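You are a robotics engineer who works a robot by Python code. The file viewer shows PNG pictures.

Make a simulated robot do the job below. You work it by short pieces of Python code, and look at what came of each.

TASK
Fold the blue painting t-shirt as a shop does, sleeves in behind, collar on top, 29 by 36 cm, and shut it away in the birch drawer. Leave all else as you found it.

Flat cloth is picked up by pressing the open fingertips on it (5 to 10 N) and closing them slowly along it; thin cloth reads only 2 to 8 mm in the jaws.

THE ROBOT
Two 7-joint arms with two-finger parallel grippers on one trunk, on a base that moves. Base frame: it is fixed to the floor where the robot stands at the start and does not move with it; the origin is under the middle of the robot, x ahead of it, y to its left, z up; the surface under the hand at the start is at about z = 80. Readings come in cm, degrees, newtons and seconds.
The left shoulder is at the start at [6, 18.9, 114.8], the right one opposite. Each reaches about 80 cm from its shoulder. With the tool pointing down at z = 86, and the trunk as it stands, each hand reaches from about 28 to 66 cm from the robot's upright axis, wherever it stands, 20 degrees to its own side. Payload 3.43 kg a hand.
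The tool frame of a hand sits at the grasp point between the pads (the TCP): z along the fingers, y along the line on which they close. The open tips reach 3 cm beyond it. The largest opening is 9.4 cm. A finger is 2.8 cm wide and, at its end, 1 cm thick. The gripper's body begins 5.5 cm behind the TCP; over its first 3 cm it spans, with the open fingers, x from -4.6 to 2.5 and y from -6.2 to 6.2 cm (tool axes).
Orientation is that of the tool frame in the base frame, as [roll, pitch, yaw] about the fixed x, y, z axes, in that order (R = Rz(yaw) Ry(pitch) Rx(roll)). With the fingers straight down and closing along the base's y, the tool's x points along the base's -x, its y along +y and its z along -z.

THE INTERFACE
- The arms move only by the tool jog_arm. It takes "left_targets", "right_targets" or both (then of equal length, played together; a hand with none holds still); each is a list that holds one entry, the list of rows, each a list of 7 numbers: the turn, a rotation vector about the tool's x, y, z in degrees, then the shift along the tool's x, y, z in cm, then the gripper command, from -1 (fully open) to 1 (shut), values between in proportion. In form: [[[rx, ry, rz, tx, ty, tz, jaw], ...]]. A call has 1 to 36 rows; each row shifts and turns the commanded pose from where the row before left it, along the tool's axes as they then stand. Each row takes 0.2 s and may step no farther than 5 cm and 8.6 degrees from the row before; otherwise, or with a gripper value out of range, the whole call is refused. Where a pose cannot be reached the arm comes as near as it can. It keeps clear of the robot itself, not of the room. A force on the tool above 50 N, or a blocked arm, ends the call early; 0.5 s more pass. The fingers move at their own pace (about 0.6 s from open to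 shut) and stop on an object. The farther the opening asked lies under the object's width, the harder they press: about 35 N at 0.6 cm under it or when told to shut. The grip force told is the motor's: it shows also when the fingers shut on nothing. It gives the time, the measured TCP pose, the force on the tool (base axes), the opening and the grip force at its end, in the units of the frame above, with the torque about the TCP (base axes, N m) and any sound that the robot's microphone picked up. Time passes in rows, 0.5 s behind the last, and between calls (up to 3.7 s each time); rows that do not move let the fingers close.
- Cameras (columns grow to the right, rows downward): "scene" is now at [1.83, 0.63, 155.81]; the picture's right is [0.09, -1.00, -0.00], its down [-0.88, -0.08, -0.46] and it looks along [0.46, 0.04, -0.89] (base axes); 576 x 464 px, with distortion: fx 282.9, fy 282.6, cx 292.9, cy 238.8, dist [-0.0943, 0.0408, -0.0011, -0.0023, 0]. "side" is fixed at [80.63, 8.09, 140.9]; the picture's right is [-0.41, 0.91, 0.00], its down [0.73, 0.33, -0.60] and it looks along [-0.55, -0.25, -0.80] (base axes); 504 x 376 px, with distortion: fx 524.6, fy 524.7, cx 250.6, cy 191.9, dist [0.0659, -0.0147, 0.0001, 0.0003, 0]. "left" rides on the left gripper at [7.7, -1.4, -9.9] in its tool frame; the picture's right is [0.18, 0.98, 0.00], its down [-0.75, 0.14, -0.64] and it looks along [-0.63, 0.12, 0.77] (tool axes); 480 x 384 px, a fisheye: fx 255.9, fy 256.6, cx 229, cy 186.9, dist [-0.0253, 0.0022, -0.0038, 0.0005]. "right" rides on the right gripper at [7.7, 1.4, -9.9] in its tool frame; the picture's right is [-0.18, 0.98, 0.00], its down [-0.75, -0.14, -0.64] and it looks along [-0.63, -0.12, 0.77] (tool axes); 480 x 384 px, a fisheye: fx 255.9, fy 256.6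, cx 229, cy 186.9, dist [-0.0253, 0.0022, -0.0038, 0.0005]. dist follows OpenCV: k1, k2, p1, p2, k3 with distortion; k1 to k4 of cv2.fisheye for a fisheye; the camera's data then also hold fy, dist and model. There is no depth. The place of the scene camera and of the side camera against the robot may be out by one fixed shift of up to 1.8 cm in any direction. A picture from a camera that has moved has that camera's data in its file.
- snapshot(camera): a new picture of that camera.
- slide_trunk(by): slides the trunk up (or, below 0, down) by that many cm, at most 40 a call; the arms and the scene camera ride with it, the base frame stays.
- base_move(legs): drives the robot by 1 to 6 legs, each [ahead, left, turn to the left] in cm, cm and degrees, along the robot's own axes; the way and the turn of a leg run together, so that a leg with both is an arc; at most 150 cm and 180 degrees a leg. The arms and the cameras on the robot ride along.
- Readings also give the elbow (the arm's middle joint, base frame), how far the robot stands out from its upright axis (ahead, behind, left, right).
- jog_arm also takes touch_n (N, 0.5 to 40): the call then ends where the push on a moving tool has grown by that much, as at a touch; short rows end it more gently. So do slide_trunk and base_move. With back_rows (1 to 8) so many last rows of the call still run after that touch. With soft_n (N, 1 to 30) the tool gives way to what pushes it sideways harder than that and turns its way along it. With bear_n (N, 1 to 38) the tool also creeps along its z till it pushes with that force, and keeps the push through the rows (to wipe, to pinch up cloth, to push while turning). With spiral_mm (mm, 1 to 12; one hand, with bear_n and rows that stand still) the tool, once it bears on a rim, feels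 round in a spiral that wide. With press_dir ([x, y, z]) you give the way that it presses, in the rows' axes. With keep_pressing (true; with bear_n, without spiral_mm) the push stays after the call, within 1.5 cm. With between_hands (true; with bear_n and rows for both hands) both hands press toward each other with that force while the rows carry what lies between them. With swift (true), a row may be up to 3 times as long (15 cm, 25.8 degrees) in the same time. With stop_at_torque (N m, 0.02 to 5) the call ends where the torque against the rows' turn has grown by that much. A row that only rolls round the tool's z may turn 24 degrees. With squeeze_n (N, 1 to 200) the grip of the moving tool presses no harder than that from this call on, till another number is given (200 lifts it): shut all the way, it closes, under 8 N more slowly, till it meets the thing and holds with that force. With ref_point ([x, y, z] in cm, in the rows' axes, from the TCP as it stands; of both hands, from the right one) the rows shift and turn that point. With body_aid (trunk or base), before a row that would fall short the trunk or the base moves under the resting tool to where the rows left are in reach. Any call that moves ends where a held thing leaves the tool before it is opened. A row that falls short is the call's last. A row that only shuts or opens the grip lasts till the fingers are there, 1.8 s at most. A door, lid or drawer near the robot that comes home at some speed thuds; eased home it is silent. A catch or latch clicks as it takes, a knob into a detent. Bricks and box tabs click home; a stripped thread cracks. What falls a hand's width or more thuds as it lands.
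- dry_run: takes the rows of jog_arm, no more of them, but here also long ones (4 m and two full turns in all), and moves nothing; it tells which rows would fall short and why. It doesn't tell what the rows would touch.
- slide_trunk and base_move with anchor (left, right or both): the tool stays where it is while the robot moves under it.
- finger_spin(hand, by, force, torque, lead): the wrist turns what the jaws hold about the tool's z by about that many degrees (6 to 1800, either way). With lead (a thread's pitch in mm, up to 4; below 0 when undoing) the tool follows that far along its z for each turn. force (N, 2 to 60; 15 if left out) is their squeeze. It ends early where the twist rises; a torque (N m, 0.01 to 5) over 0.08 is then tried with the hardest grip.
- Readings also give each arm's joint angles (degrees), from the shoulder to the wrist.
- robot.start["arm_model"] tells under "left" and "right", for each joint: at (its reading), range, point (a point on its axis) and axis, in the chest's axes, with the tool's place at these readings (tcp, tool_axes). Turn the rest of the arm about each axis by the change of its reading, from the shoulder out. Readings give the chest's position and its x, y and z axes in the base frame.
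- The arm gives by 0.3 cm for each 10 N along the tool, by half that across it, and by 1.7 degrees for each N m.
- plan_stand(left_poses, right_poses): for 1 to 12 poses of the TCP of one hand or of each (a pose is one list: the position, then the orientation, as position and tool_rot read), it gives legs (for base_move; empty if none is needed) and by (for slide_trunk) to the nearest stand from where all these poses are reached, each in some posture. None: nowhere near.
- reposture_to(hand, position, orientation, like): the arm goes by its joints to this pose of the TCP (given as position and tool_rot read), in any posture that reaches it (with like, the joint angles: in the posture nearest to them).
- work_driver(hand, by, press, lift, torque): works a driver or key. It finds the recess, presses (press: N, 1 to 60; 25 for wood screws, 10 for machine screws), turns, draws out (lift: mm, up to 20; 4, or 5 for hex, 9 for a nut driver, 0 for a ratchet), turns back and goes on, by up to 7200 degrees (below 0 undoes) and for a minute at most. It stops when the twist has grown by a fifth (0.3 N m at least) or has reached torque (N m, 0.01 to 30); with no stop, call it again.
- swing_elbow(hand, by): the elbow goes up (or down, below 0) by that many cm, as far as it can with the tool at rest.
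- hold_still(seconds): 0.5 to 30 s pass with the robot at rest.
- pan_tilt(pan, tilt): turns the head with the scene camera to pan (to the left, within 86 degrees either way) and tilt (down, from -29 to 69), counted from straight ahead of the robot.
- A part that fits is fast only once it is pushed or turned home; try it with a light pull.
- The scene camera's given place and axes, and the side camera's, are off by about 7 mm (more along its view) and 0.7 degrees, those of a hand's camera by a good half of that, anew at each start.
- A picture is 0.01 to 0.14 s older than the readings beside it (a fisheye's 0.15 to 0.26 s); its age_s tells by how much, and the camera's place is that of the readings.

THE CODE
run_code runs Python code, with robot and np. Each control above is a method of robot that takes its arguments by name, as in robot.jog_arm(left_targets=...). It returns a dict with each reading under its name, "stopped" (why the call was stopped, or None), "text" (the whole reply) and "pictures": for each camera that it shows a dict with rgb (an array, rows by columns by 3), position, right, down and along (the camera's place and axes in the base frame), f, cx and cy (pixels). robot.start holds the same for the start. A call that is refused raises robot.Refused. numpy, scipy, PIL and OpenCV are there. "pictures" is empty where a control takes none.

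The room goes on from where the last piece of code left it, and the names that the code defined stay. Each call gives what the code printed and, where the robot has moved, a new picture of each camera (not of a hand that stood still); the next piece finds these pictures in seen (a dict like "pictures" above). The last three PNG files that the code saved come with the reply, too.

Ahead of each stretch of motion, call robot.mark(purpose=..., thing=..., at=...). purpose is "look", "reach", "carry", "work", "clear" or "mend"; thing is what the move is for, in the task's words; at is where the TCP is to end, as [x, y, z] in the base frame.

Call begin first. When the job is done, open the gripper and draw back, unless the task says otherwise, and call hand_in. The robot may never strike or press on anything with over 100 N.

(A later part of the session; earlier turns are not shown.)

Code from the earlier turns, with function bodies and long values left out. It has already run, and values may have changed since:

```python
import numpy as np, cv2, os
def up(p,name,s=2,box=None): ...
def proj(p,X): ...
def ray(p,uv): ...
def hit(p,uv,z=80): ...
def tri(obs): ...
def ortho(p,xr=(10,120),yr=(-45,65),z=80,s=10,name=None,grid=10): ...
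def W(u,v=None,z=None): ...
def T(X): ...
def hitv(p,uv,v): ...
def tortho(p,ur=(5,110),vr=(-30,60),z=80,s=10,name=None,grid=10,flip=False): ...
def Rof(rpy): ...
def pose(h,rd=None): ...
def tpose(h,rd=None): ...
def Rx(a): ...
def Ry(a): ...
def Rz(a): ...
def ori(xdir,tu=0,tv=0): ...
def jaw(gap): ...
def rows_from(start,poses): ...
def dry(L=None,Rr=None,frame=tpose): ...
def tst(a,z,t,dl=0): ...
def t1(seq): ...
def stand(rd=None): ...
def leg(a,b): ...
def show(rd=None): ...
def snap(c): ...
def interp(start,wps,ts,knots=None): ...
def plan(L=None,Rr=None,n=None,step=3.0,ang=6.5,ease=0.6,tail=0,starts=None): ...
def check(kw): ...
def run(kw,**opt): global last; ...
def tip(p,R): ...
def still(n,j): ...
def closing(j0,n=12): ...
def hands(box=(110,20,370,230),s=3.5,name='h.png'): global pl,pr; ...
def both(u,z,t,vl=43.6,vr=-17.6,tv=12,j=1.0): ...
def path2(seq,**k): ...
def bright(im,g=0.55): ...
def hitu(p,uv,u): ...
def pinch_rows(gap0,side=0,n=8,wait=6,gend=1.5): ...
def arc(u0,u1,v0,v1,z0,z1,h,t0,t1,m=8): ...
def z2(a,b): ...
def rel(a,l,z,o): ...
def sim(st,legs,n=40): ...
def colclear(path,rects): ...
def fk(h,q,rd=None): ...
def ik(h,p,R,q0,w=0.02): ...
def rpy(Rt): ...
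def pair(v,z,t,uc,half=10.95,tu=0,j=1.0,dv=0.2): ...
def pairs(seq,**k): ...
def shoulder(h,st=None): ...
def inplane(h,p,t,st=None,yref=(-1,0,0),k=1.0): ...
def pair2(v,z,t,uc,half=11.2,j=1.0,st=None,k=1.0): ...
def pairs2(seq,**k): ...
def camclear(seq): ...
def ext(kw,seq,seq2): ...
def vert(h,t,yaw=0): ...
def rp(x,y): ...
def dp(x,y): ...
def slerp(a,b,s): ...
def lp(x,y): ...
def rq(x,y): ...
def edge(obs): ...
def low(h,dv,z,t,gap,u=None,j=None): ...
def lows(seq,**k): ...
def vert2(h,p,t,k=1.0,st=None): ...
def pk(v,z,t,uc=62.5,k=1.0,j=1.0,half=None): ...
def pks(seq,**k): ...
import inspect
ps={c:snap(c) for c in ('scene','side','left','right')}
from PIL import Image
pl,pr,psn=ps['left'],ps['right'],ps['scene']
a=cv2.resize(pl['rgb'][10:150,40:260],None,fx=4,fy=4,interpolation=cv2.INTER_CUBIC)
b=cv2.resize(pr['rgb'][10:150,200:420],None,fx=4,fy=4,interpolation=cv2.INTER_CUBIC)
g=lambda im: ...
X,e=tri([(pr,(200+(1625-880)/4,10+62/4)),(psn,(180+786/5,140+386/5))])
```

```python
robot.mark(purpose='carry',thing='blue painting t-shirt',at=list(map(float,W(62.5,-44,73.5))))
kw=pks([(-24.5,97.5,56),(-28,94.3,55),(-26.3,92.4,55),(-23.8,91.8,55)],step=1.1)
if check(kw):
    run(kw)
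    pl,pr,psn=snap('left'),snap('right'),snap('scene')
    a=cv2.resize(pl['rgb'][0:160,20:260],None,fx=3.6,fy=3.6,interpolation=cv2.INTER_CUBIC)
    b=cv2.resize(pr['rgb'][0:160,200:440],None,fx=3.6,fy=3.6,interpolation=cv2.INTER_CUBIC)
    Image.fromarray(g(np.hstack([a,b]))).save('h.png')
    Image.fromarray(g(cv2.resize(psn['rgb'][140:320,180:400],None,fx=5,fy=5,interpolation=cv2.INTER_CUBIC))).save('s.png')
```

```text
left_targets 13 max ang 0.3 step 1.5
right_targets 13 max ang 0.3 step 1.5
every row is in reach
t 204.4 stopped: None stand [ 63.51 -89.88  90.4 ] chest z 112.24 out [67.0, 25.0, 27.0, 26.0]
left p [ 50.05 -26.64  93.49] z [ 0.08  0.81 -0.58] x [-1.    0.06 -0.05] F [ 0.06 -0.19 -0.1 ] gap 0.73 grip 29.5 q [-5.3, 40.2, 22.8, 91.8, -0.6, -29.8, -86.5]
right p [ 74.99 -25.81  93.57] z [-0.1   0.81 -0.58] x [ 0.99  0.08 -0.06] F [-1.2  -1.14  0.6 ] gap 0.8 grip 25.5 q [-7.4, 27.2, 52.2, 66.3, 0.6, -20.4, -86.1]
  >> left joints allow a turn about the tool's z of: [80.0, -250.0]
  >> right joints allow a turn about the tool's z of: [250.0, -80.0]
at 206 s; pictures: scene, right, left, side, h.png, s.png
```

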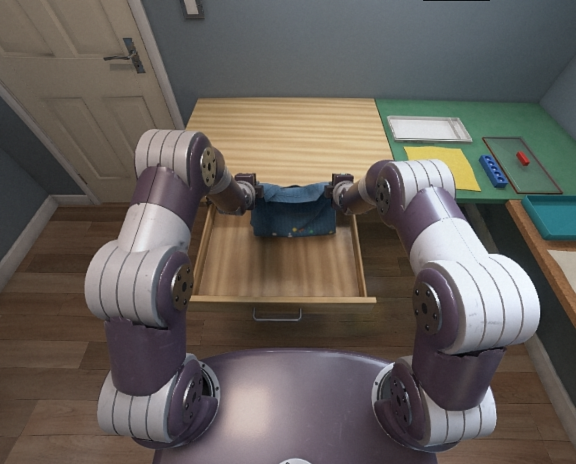

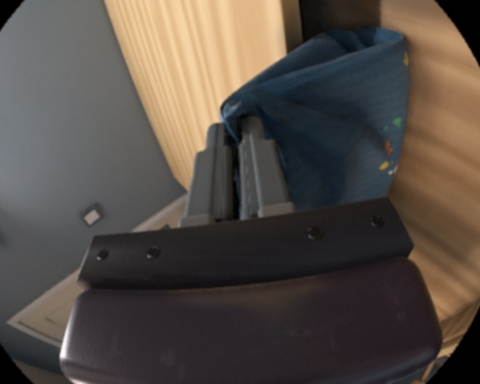

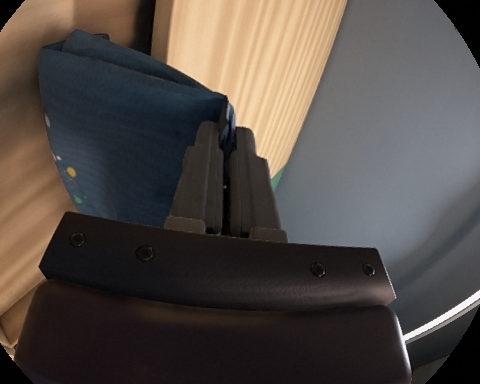

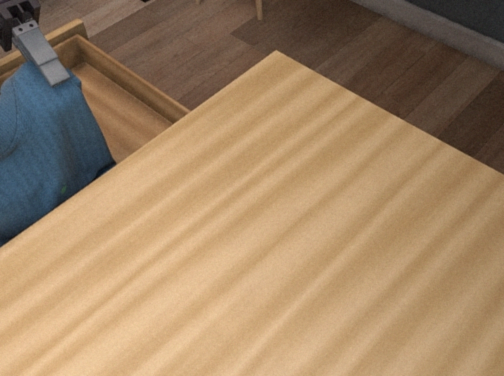

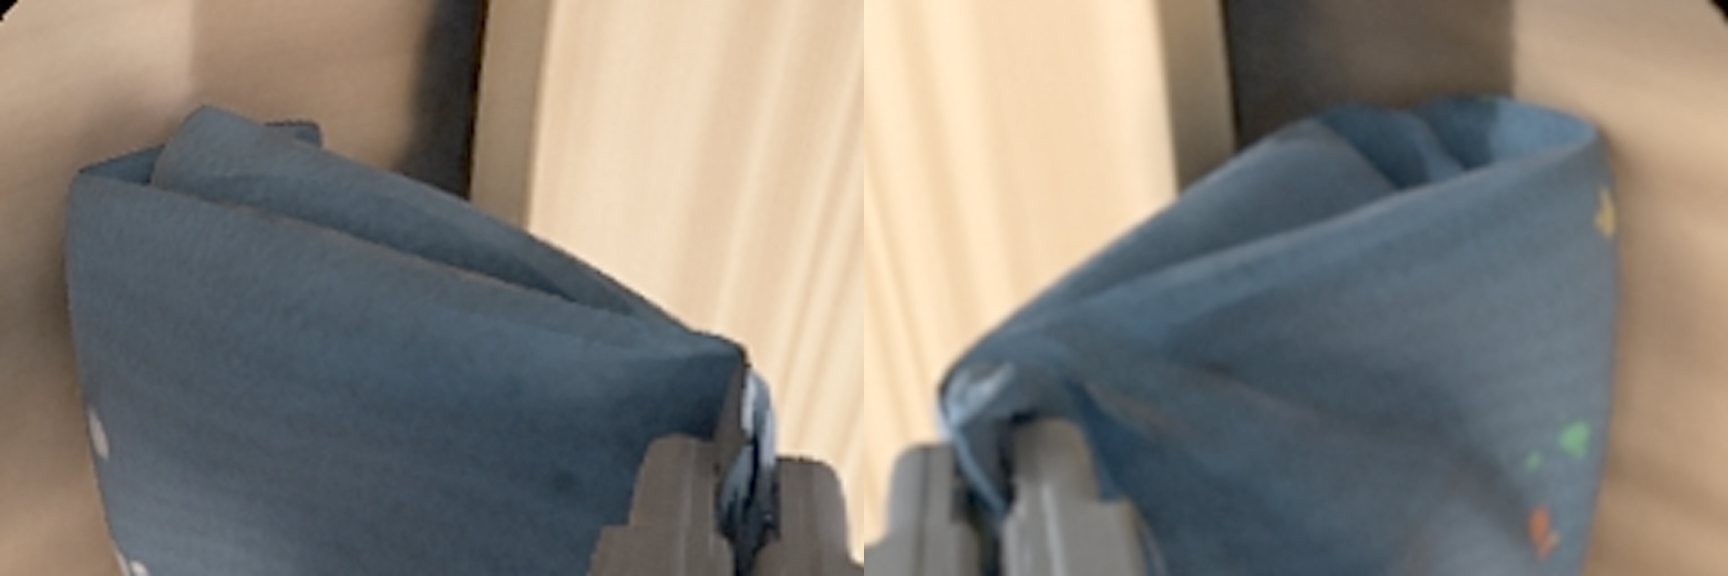

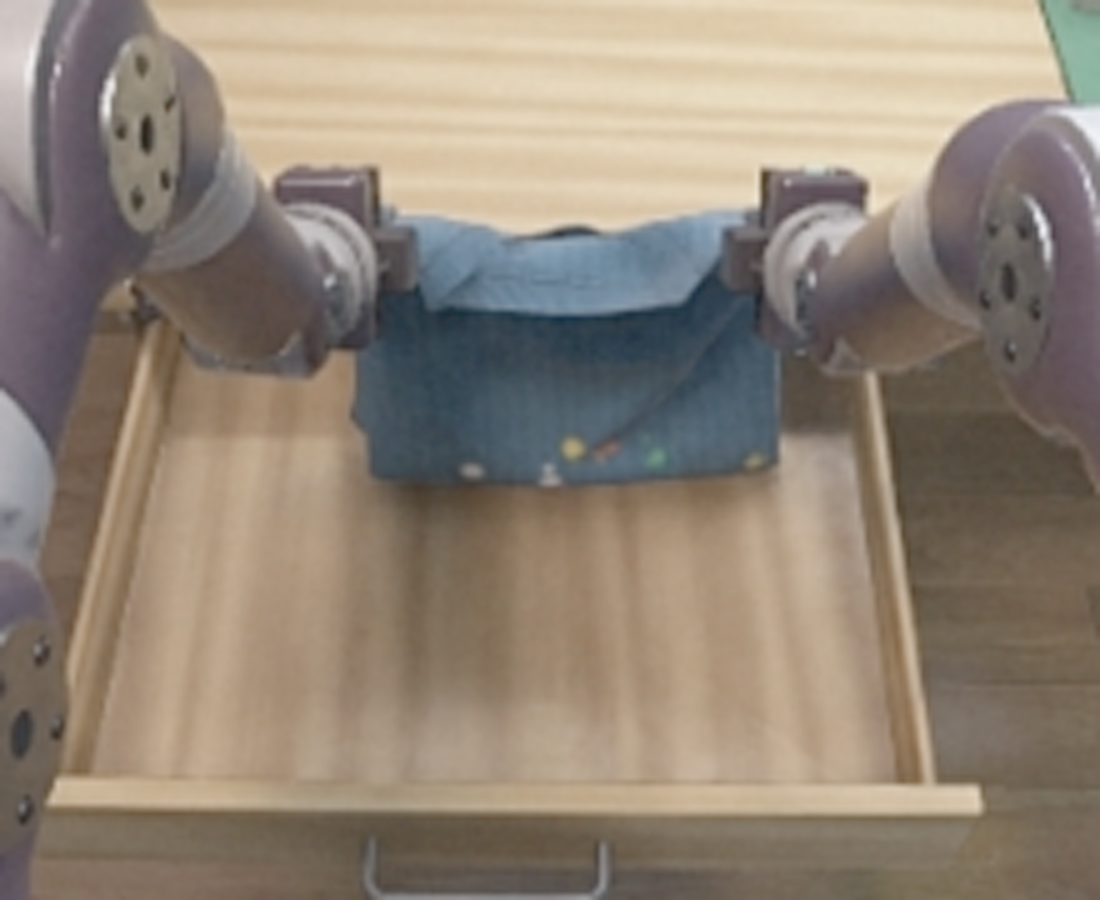

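```python
for z in (68.5,70,71.5):
    print(z,'L',T(hit(pl,[(20+318/3.6,122/3.6),(20+80/3.6,172/3.6),(20+205/3.6,106/3.6)],z)).round(1).tolist())
    print(z,'R',T(hit(pr,[(200+(1325-864)/3.6,107/3.6),(200+(1592-864)/3.6,122/3.6),(200+(1450-864)/3.6,100/3.6)],z)).round(1).tolist())
    print(z,'S',T(hit(psn,[(180+372/5,140+476/5),(180+775/5,140+468/5),(180+352/5,140+412/5)],z)).round(1).tolist())
print('L dark line',T(hit(pl,[(20+425/3.6,50/3.6),(20+400/3.6,150/3.6)],68)))
print('L table',T(hit(pl,[(20+485/3.6,50/3.6)],77.2)),T(hit(pl,[(20+540/3.6,50/3.6)],80)))
print('R table',T(hit(pr,[(200+(1228-864)/3.6,50/3.6)],77.2)),T(hit(pr,[(200+(1163-864)/3.6,50/3.6)],80)))
a=cv2.resize(pl['rgb'][0:110,20:180],None,fx=5.5,fy=5.5,interpolation=cv2.INTER_CUBIC)
b=cv2.resize(pr['rgb'][0:110,270:430],None,fx=5.5,fy=5.5,interpolation=cv2.INTER_CUBIC)
g2=lambda im:np.clip(255*(im/160.)**0.6,0,255).astype(np.uint8)
Image.fromarray(g2(np.hstack([a,b]))).save('h.png')
sd=snap('side');Image.fromarray(g(cv2.resize(sd['rgb'][0:260,0:220],None,fx=3.5,fy=3.5,interpolation=cv2.INTER_CUBIC))).save('sd.png')
```

```text
68.5 L [[48.0, -18.8, 68.5], [47.6, -27.6, 68.5], [46.6, -23.1, 68.5]]
68.5 R [[76.3, -14.6, 68.5], [78.1, -24.9, 68.5], [77.6, -19.8, 68.5]]
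68.5 S [[49.2, -25.5, 68.5], [79.4, -24.7, 68.5], [47.2, -19.4, 68.5]]
70 L [[47.7, -19.6, 70.0], [47.2, -27.9, 70.0], [46.3, -23.7, 70.0]]
70 R [[76.7, -15.6, 70.0], [78.4, -25.4, 70.0], [77.9, -20.5, 70.0]]
70 S [[49.5, -26.5, 70.0], [79.1, -25.8, 70.0], [47.5, -20.6, 70.0]]
71.5 L [[47.4, -20.4, 71.5], [46.9, -28.3, 71.5], [46.1, -24.3, 71.5]]
71.5 R [[77.1, -16.6, 71.5], [78.7, -25.9, 71.5], [78.2, -21.2, 71.5]]
71.5 S [[49.7, -27.6, 71.5], [78.8, -26.9, 71.5], [47.8, -21.7, 71.5]]
L dark line [[ 45.97 -13.97  68.  ]
 [ 49.94 -14.82  68.  ]]
L table [[ 44.76 -18.53  77.2 ]] [[ 44.42 -19.06  80.  ]]
R table [[ 79.79 -17.34  77.2 ]] [[ 80.17 -17.54  80.  ]]
at 206 s; pictures: h.png, sd.png
```

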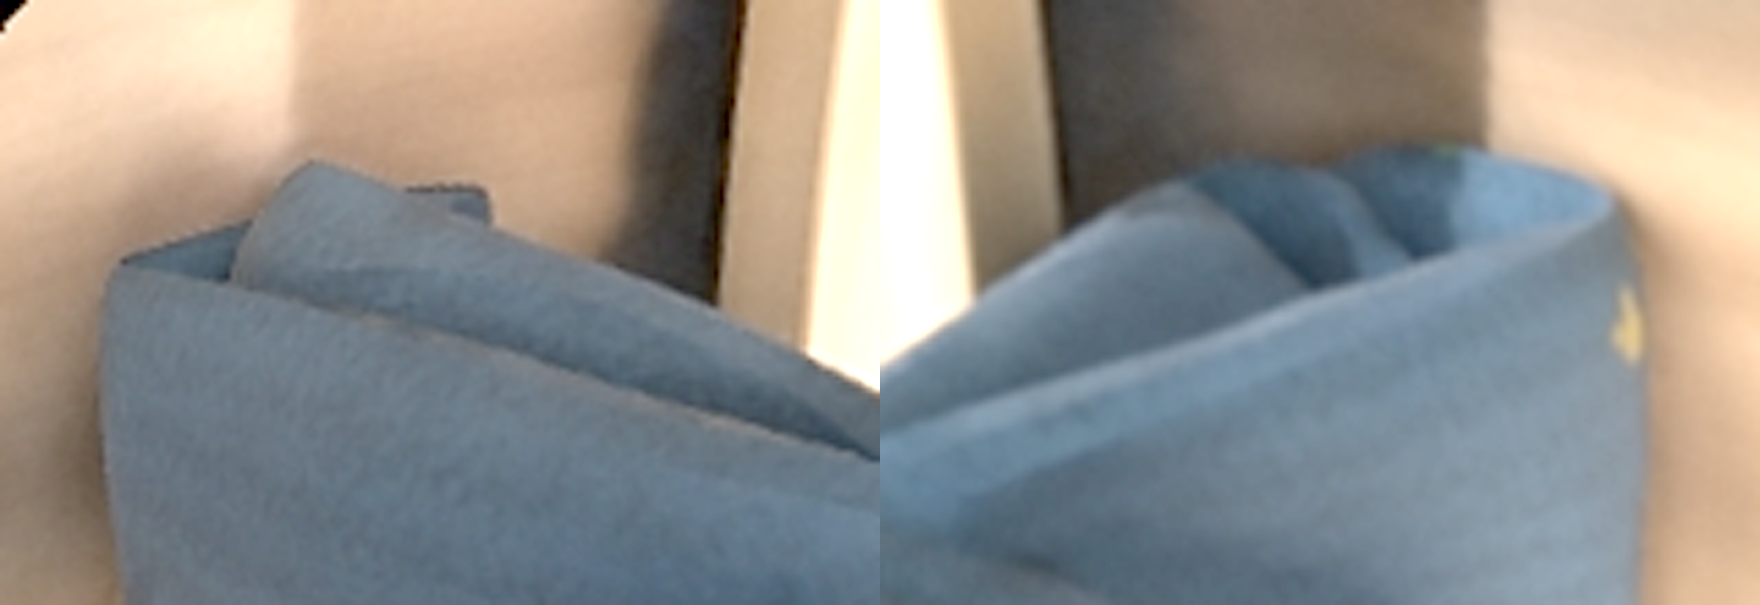

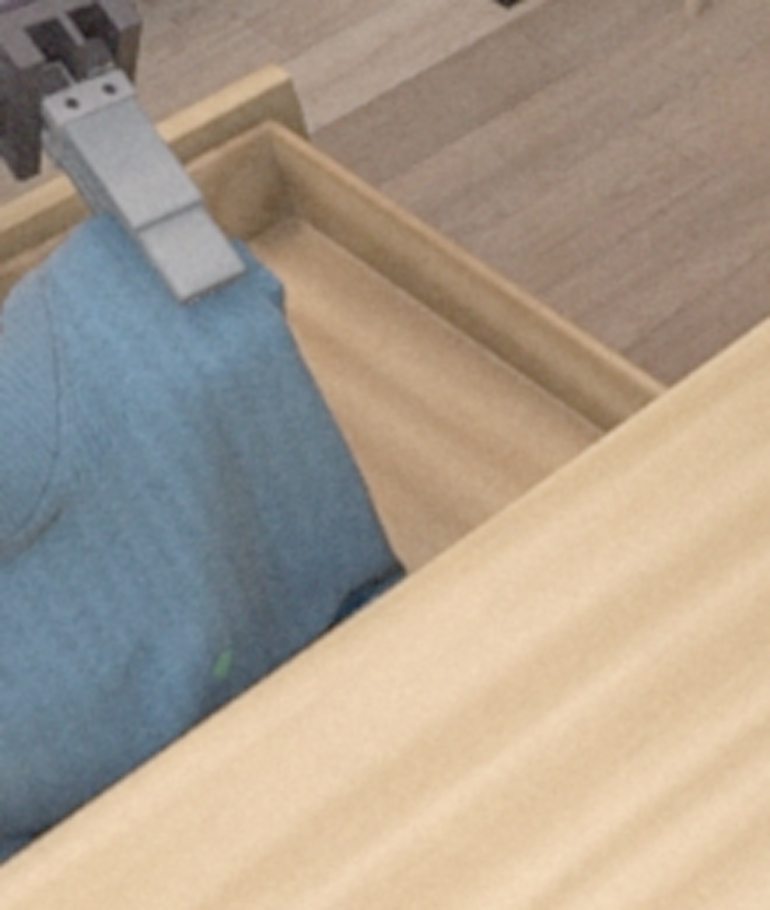

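```python
def view3(lb=(0,160,20,260),rb=(0,160,200,440),sb=(140,320,180,400)):
    global pl,pr,psn
    pl,pr,psn=snap('left'),snap('right'),snap('scene')
    a=cv2.resize(pl['rgb'][lb[0]:lb[1],lb[2]:lb[3]],None,fx=3.6,fy=3.6,interpolation=cv2.INTER_CUBIC)
    b=cv2.resize(pr['rgb'][rb[0]:rb[1],rb[2]:rb[3]],None,fx=3.6,fy=3.6,interpolation=cv2.INTER_CUBIC)
    Image.fromarray(g(np.hstack([a,b]))).save('h.png')
    Image.fromarray(g(cv2.resize(psn['rgb'][sb[0]:sb[1],sb[2]:sb[3]],None,fx=5,fy=5,interpolation=cv2.INTER_CUBIC))).save('s.png')
kw=pks([(-18.3,91.3,55)],step=1.3)
if check(kw):
    run(kw);view3()
```

```text
left_targets 5 max ang 0.1 step 1.5
right_targets 5 max ang 0.2 step 1.5
every row is in reach
t 207.5 stopped: None stand [ 63.51 -89.88  90.4 ] chest z 112.22 out [73.0, 25.0, 27.0, 26.0]
left p [ 50.09 -21.17  92.98] z [ 0.07  0.82 -0.57] x [-1.    0.06 -0.05] F [ 0.09  0.03 -0.2 ] gap 0.73 grip 30.3 q [-4.9, 49.5, 17.9, 79.1, -0.6, -21.9, -86.5]
right p [ 75.03 -20.35  93.03] z [-0.1   0.81 -0.57] x [ 0.99  0.08 -0.06] F [-1.01 -1.39  0.2 ] gap 0.8 grip 25.8 q [-6.5, 39.6, 44.1, 54.5, -2.3, -13.5, -83.9]
  >> left joints allow a turn about the tool's z of: [80.0, -260.0]
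  >> right joints allow a turn about the tool's z of: [250.0, -80.0]
at 208 s; pictures: scene, right, left, side, h.png, s.png
```

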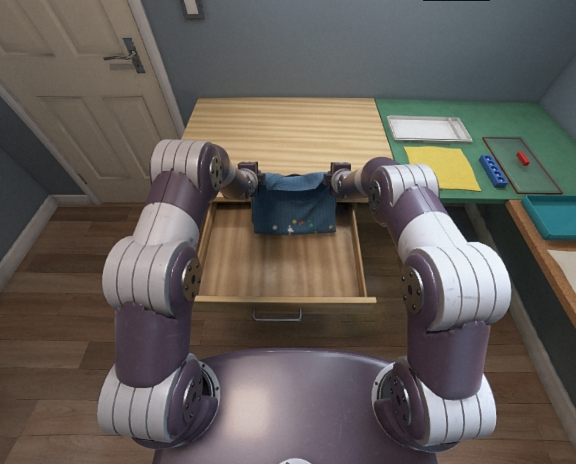

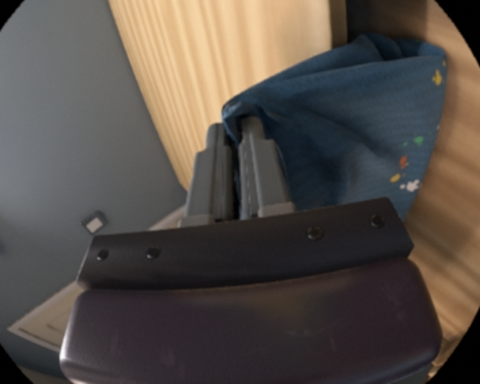

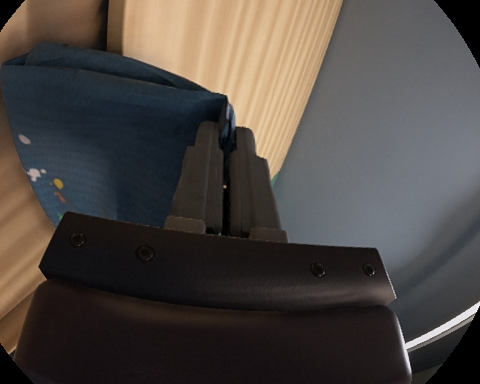

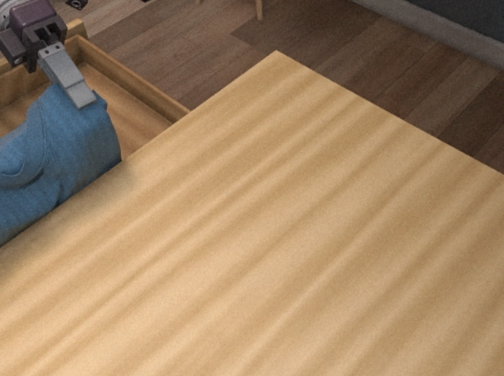

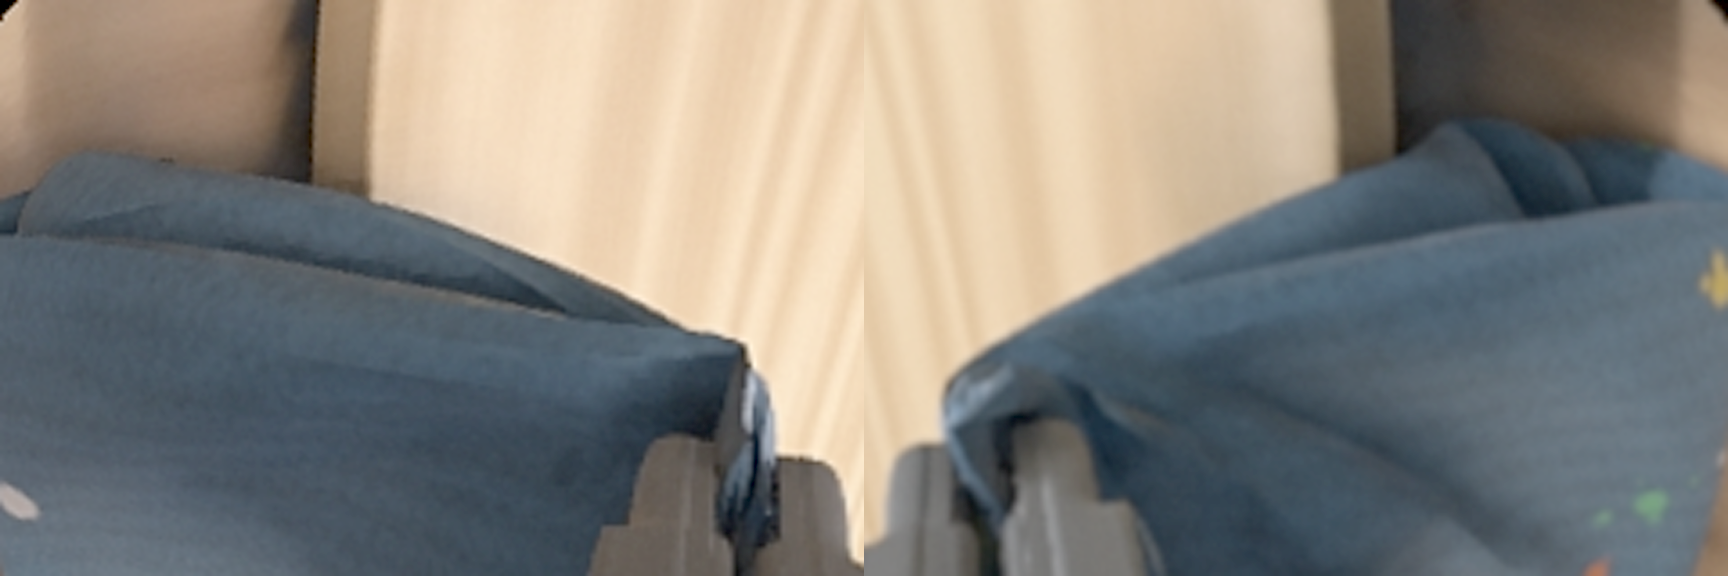

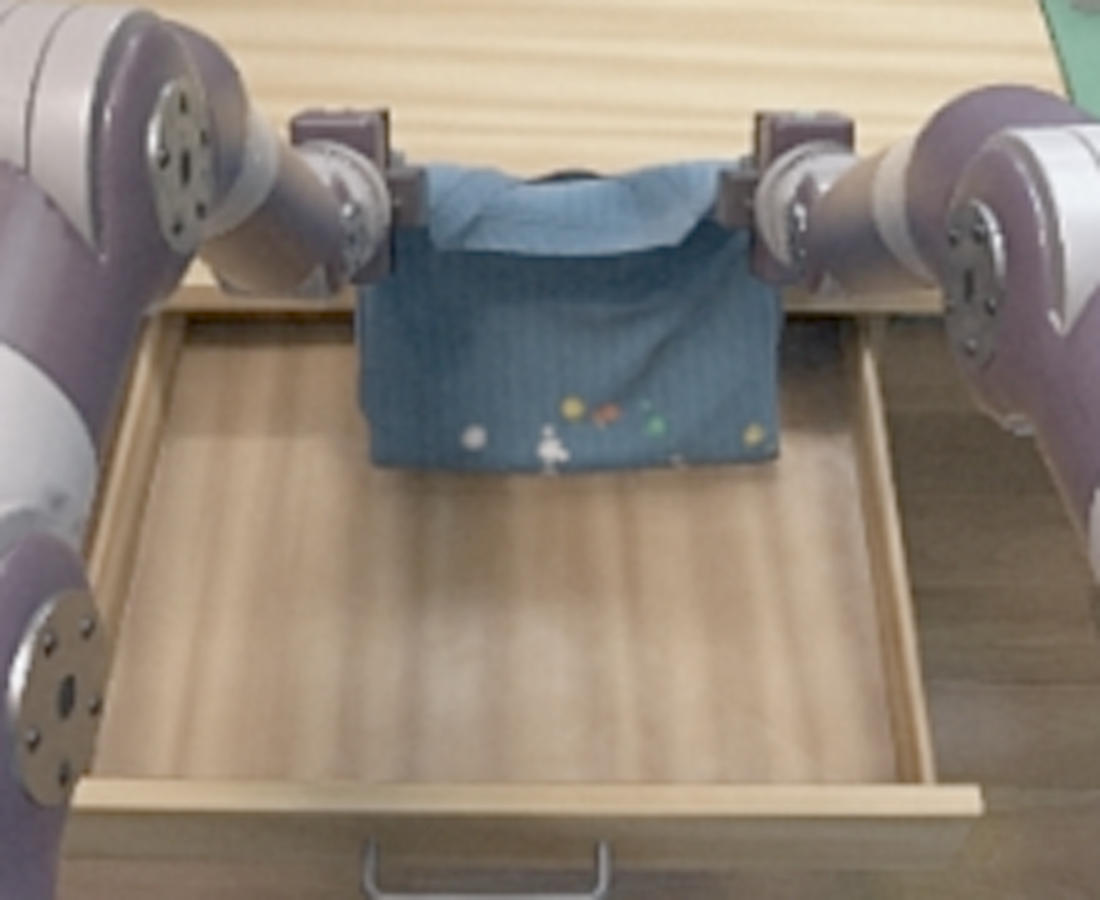

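```python
kw=pks([(-25,90.3,55),(-34.3,83,46),(-42.3,75,36)],step=2.0)
if check(kw):
    run(kw);view3(lb=(10,190,60,300),rb=(10,190,160,400),sb=(160,340,180,400))
```

```text
left_targets 17 max ang 2.0 step 2.4
right_targets 17 max ang 2.0 step 2.4
every row is in reach
t 211.8 stopped: None stand [ 63.51 -89.88  90.4 ] chest z 112.38 out [49.0, 25.0, 27.0, 27.0]
left p [ 50.03 -44.44  77.46] z [ 0.08  0.58 -0.81] x [-1.    0.04 -0.07] F [0.06 0.44 0.1 ] gap 0.73 grip 29.8 q [-7.7, 47.5, 36.2, 103.9, -0.1, -43.6, -83.6]
right p [ 74.99 -43.56  77.41] z [-0.1   0.58 -0.81] x [ 1.    0.06 -0.08] F [-0.63 -0.63  0.4 ] gap 0.8 grip 26.1 q [-11.0, 29.1, 68.6, 77.3, 1.7, -31.2, -82.3]
  >> left joints allow a turn about the tool's z of: [80.0, -250.0]
  >> right joints allow a turn about the tool's z of: [250.0, -90.0]
at 214 s; pictures: scene, right, left, side, h.png, s.png
```

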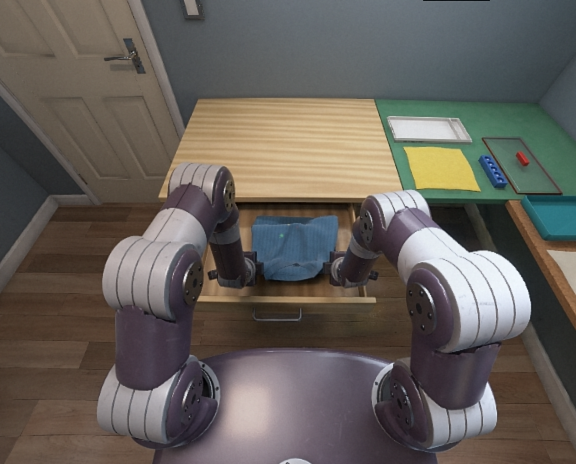

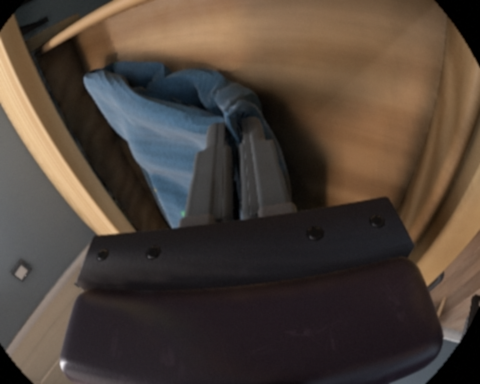

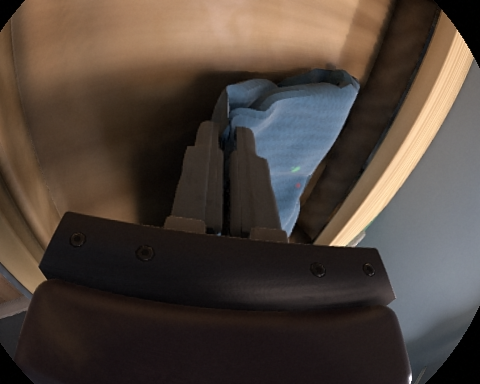

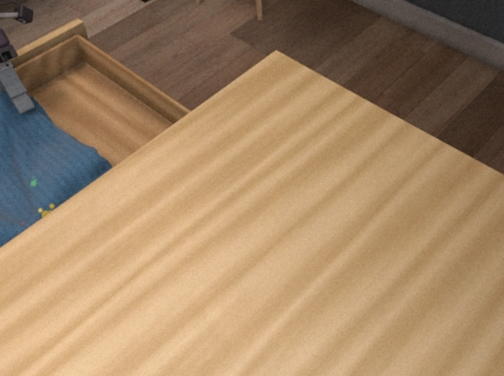

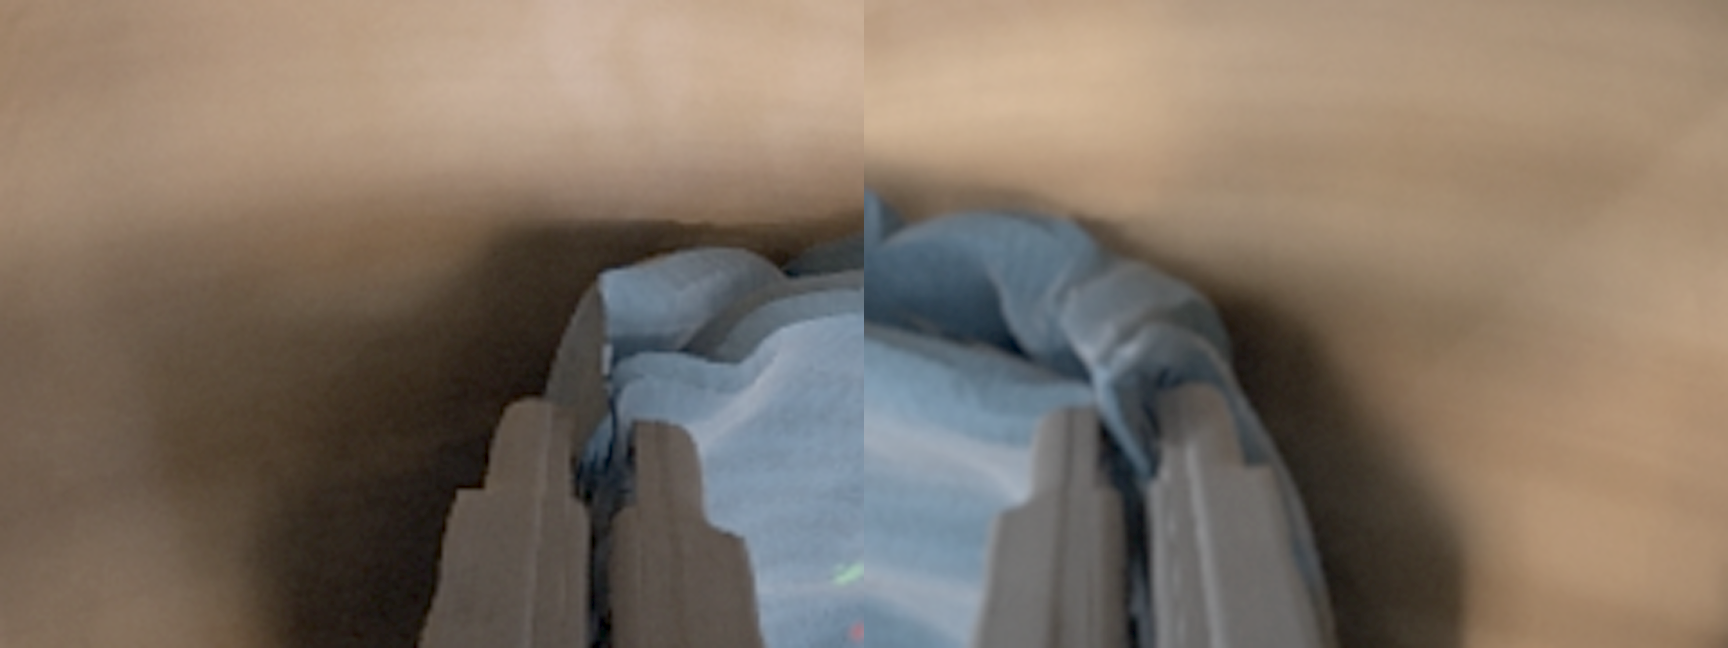

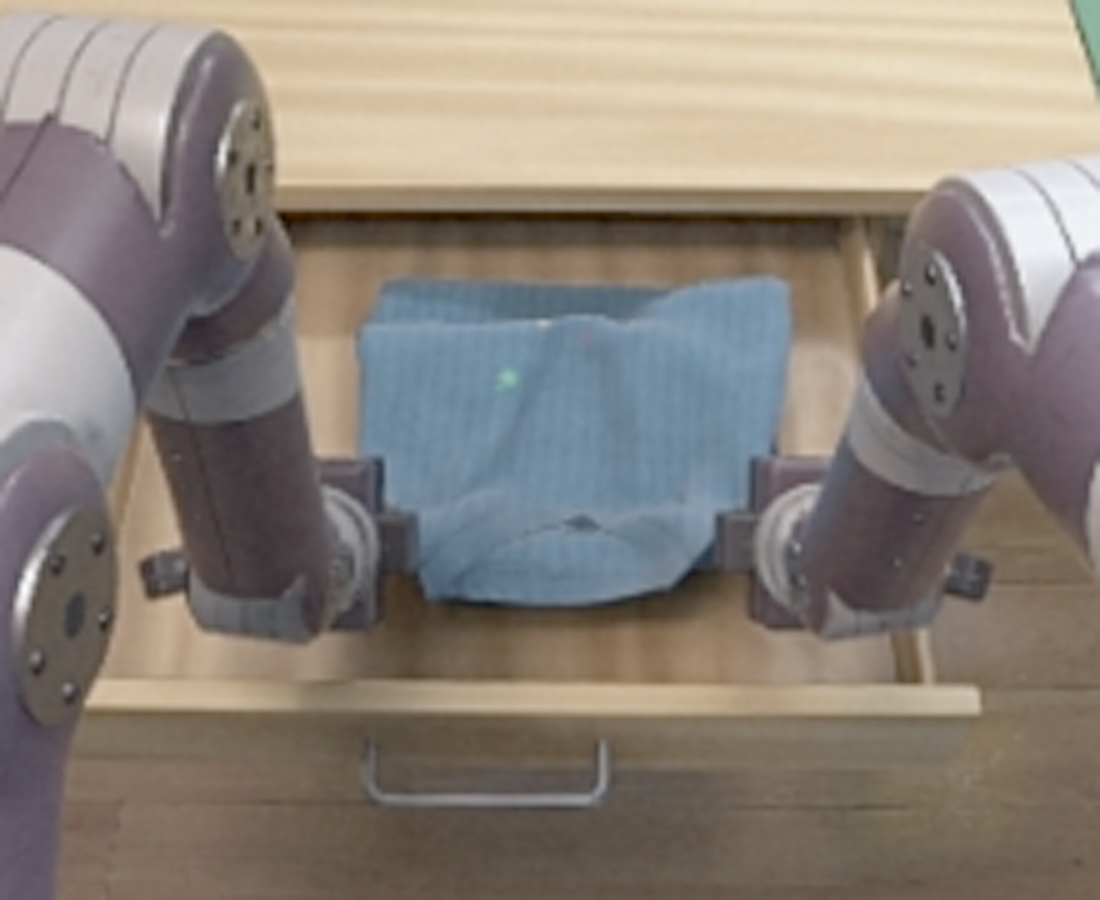

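```python
a=cv2.resize(pl['rgb'][40:260,190:400],None,fx=4,fy=4,interpolation=cv2.INTER_CUBIC)
b=cv2.resize(pr['rgb'][30:250,60:300],None,fx=4,fy=4,interpolation=cv2.INTER_CUBIC)
Image.fromarray(g(np.hstack([a,b]))).save('h.png')
sd=snap('side');Image.fromarray(g(cv2.resize(sd['rgb'][40:270,0:200],None,fx=4,fy=4,interpolation=cv2.INTER_CUBIC))).save('sd.png')
im=tortho(psn,(28,90),(-64,-4),70.5,16,None,5);Image.fromarray(g(im)).save('o.png')
```

```text
at 218 s; pictures: h.png, sd.png, o.png
```

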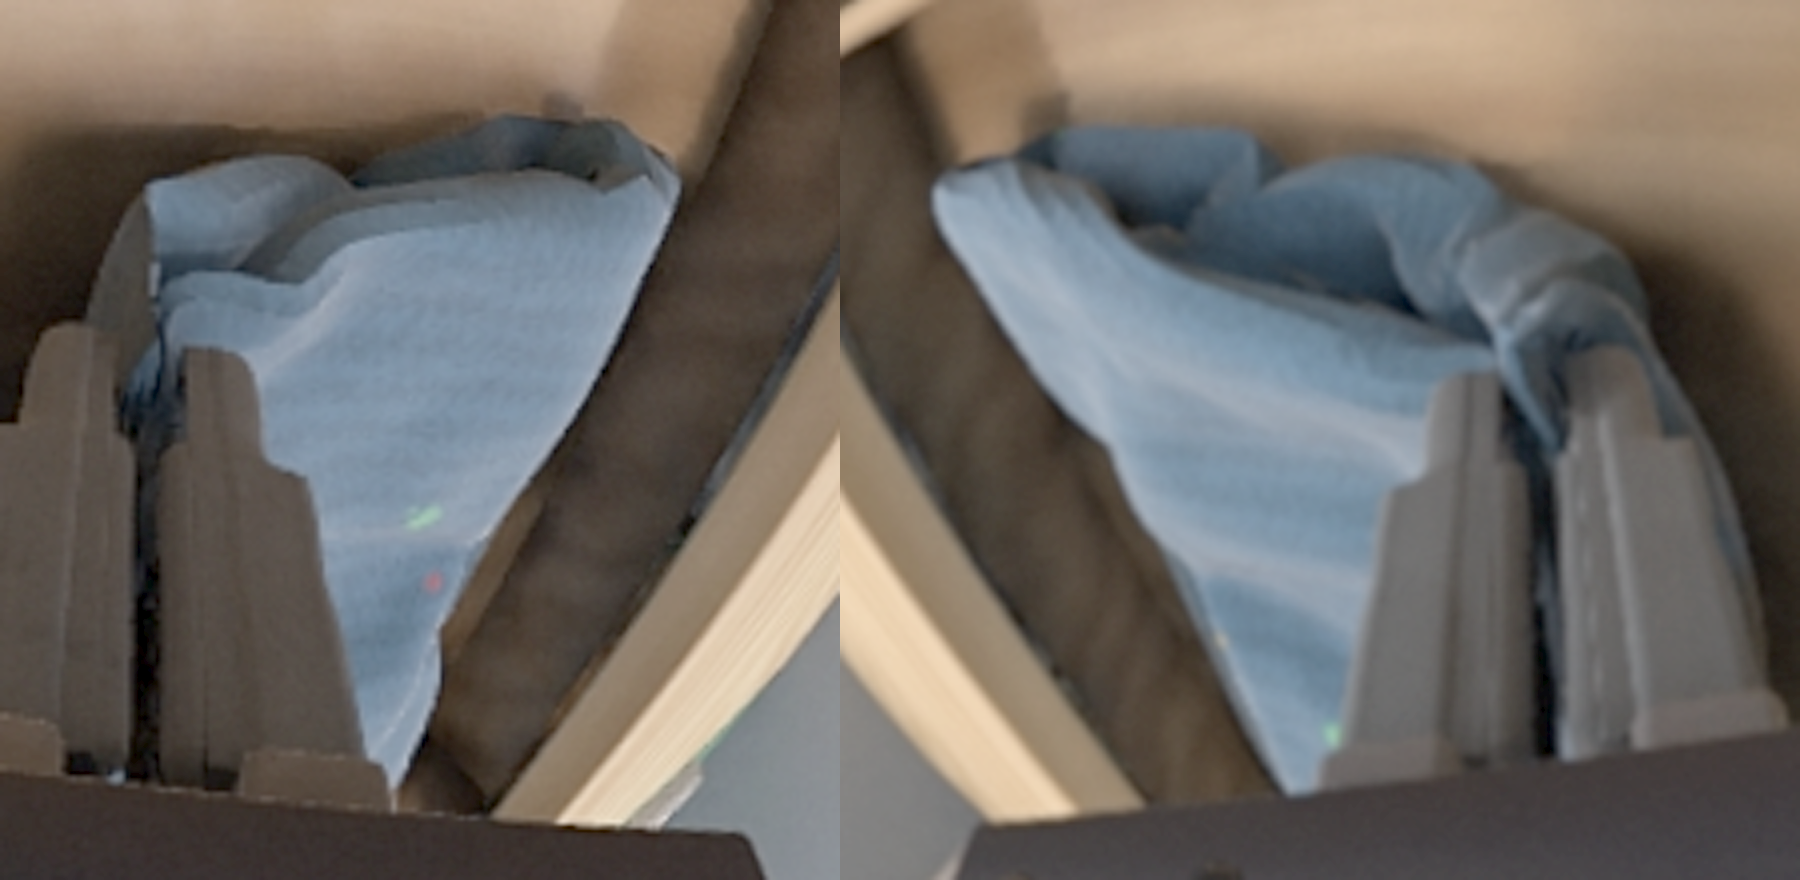

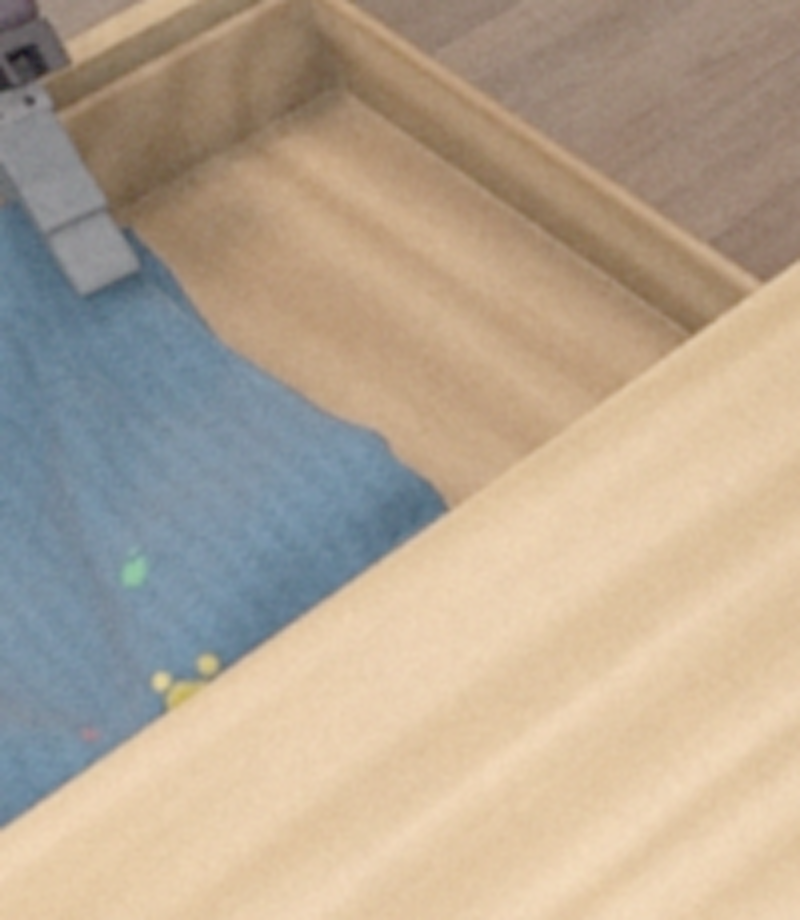

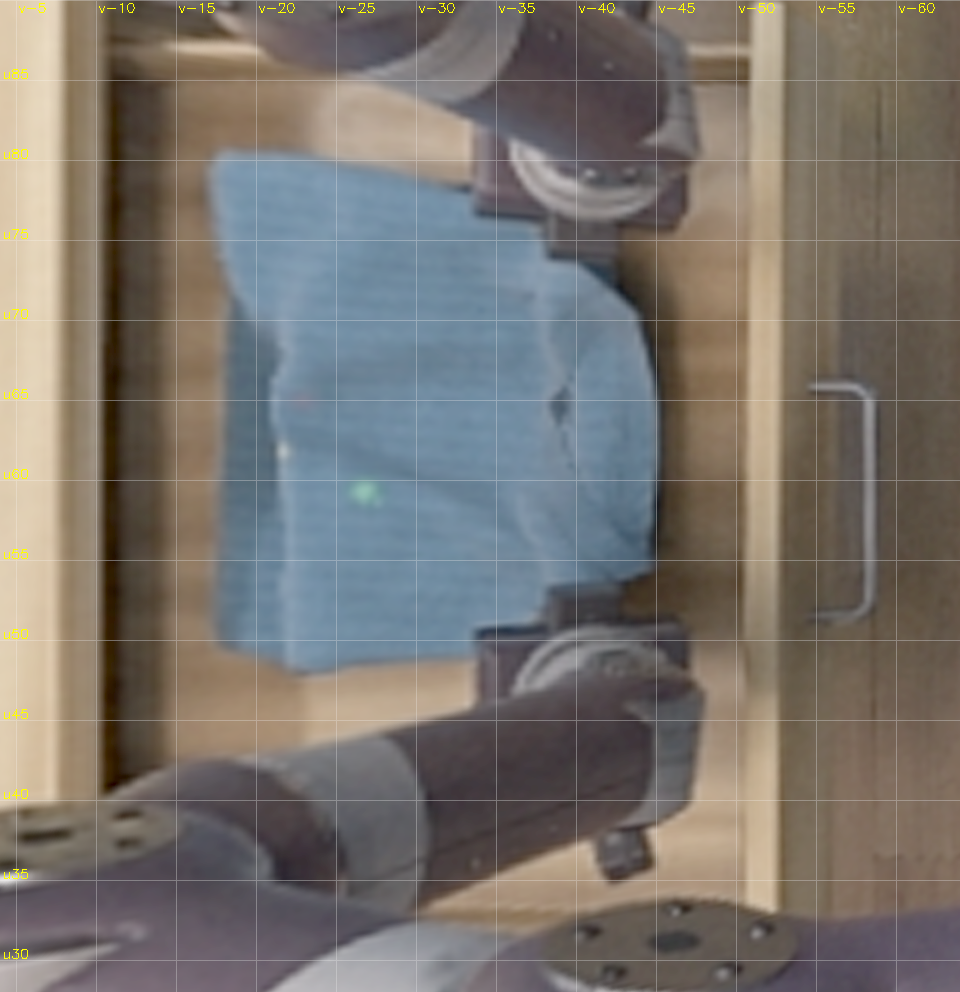

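```python
kw=pks([(-46.2,72.3,23)],step=1.2,ang=3)
if check(kw):
    run(kw);view3(lb=(30,230,160,400),rb=(30,230,50,290),sb=(170,340,180,400))
    im=tortho(psn,(38,88),(-60,-8),70.5,16,None,5);Image.fromarray(g(im)).save('o.png')
```

```text
left_targets 6 max ang 2.8 step 0.9
right_targets 6 max ang 2.8 step 0.9
every row is in reach
t 224.6 stopped: None stand [ 63.51 -89.88  90.4 ] chest z 112.38 out [45.0, 25.0, 27.0, 27.0]
left p [ 50.05 -47.81  74.98] z [ 0.06  0.39 -0.92] x [-1.    0.03 -0.06] F [0.1  0.35 0.  ] gap 0.73 grip 30.1 q [-8.2, 49.2, 34.0, 103.7, -0.8, -29.9, -82.2]
right p [ 74.97 -46.92  75.18] z [-0.08  0.39 -0.92] x [ 1.    0.03 -0.07] F [-0.73 -0.35  0.5 ] gap 0.8 grip 25.4 q [-11.4, 31.2, 65.3, 78.2, -0.4, -18.0, -79.0]
  >> left joints allow a turn about the tool's z of: [90.0, -250.0]
  >> right joints allow a turn about the tool's z of: [250.0, -90.0]
at 226 s; pictures: scene, right, left, side, h.png, s.png, o.png
```

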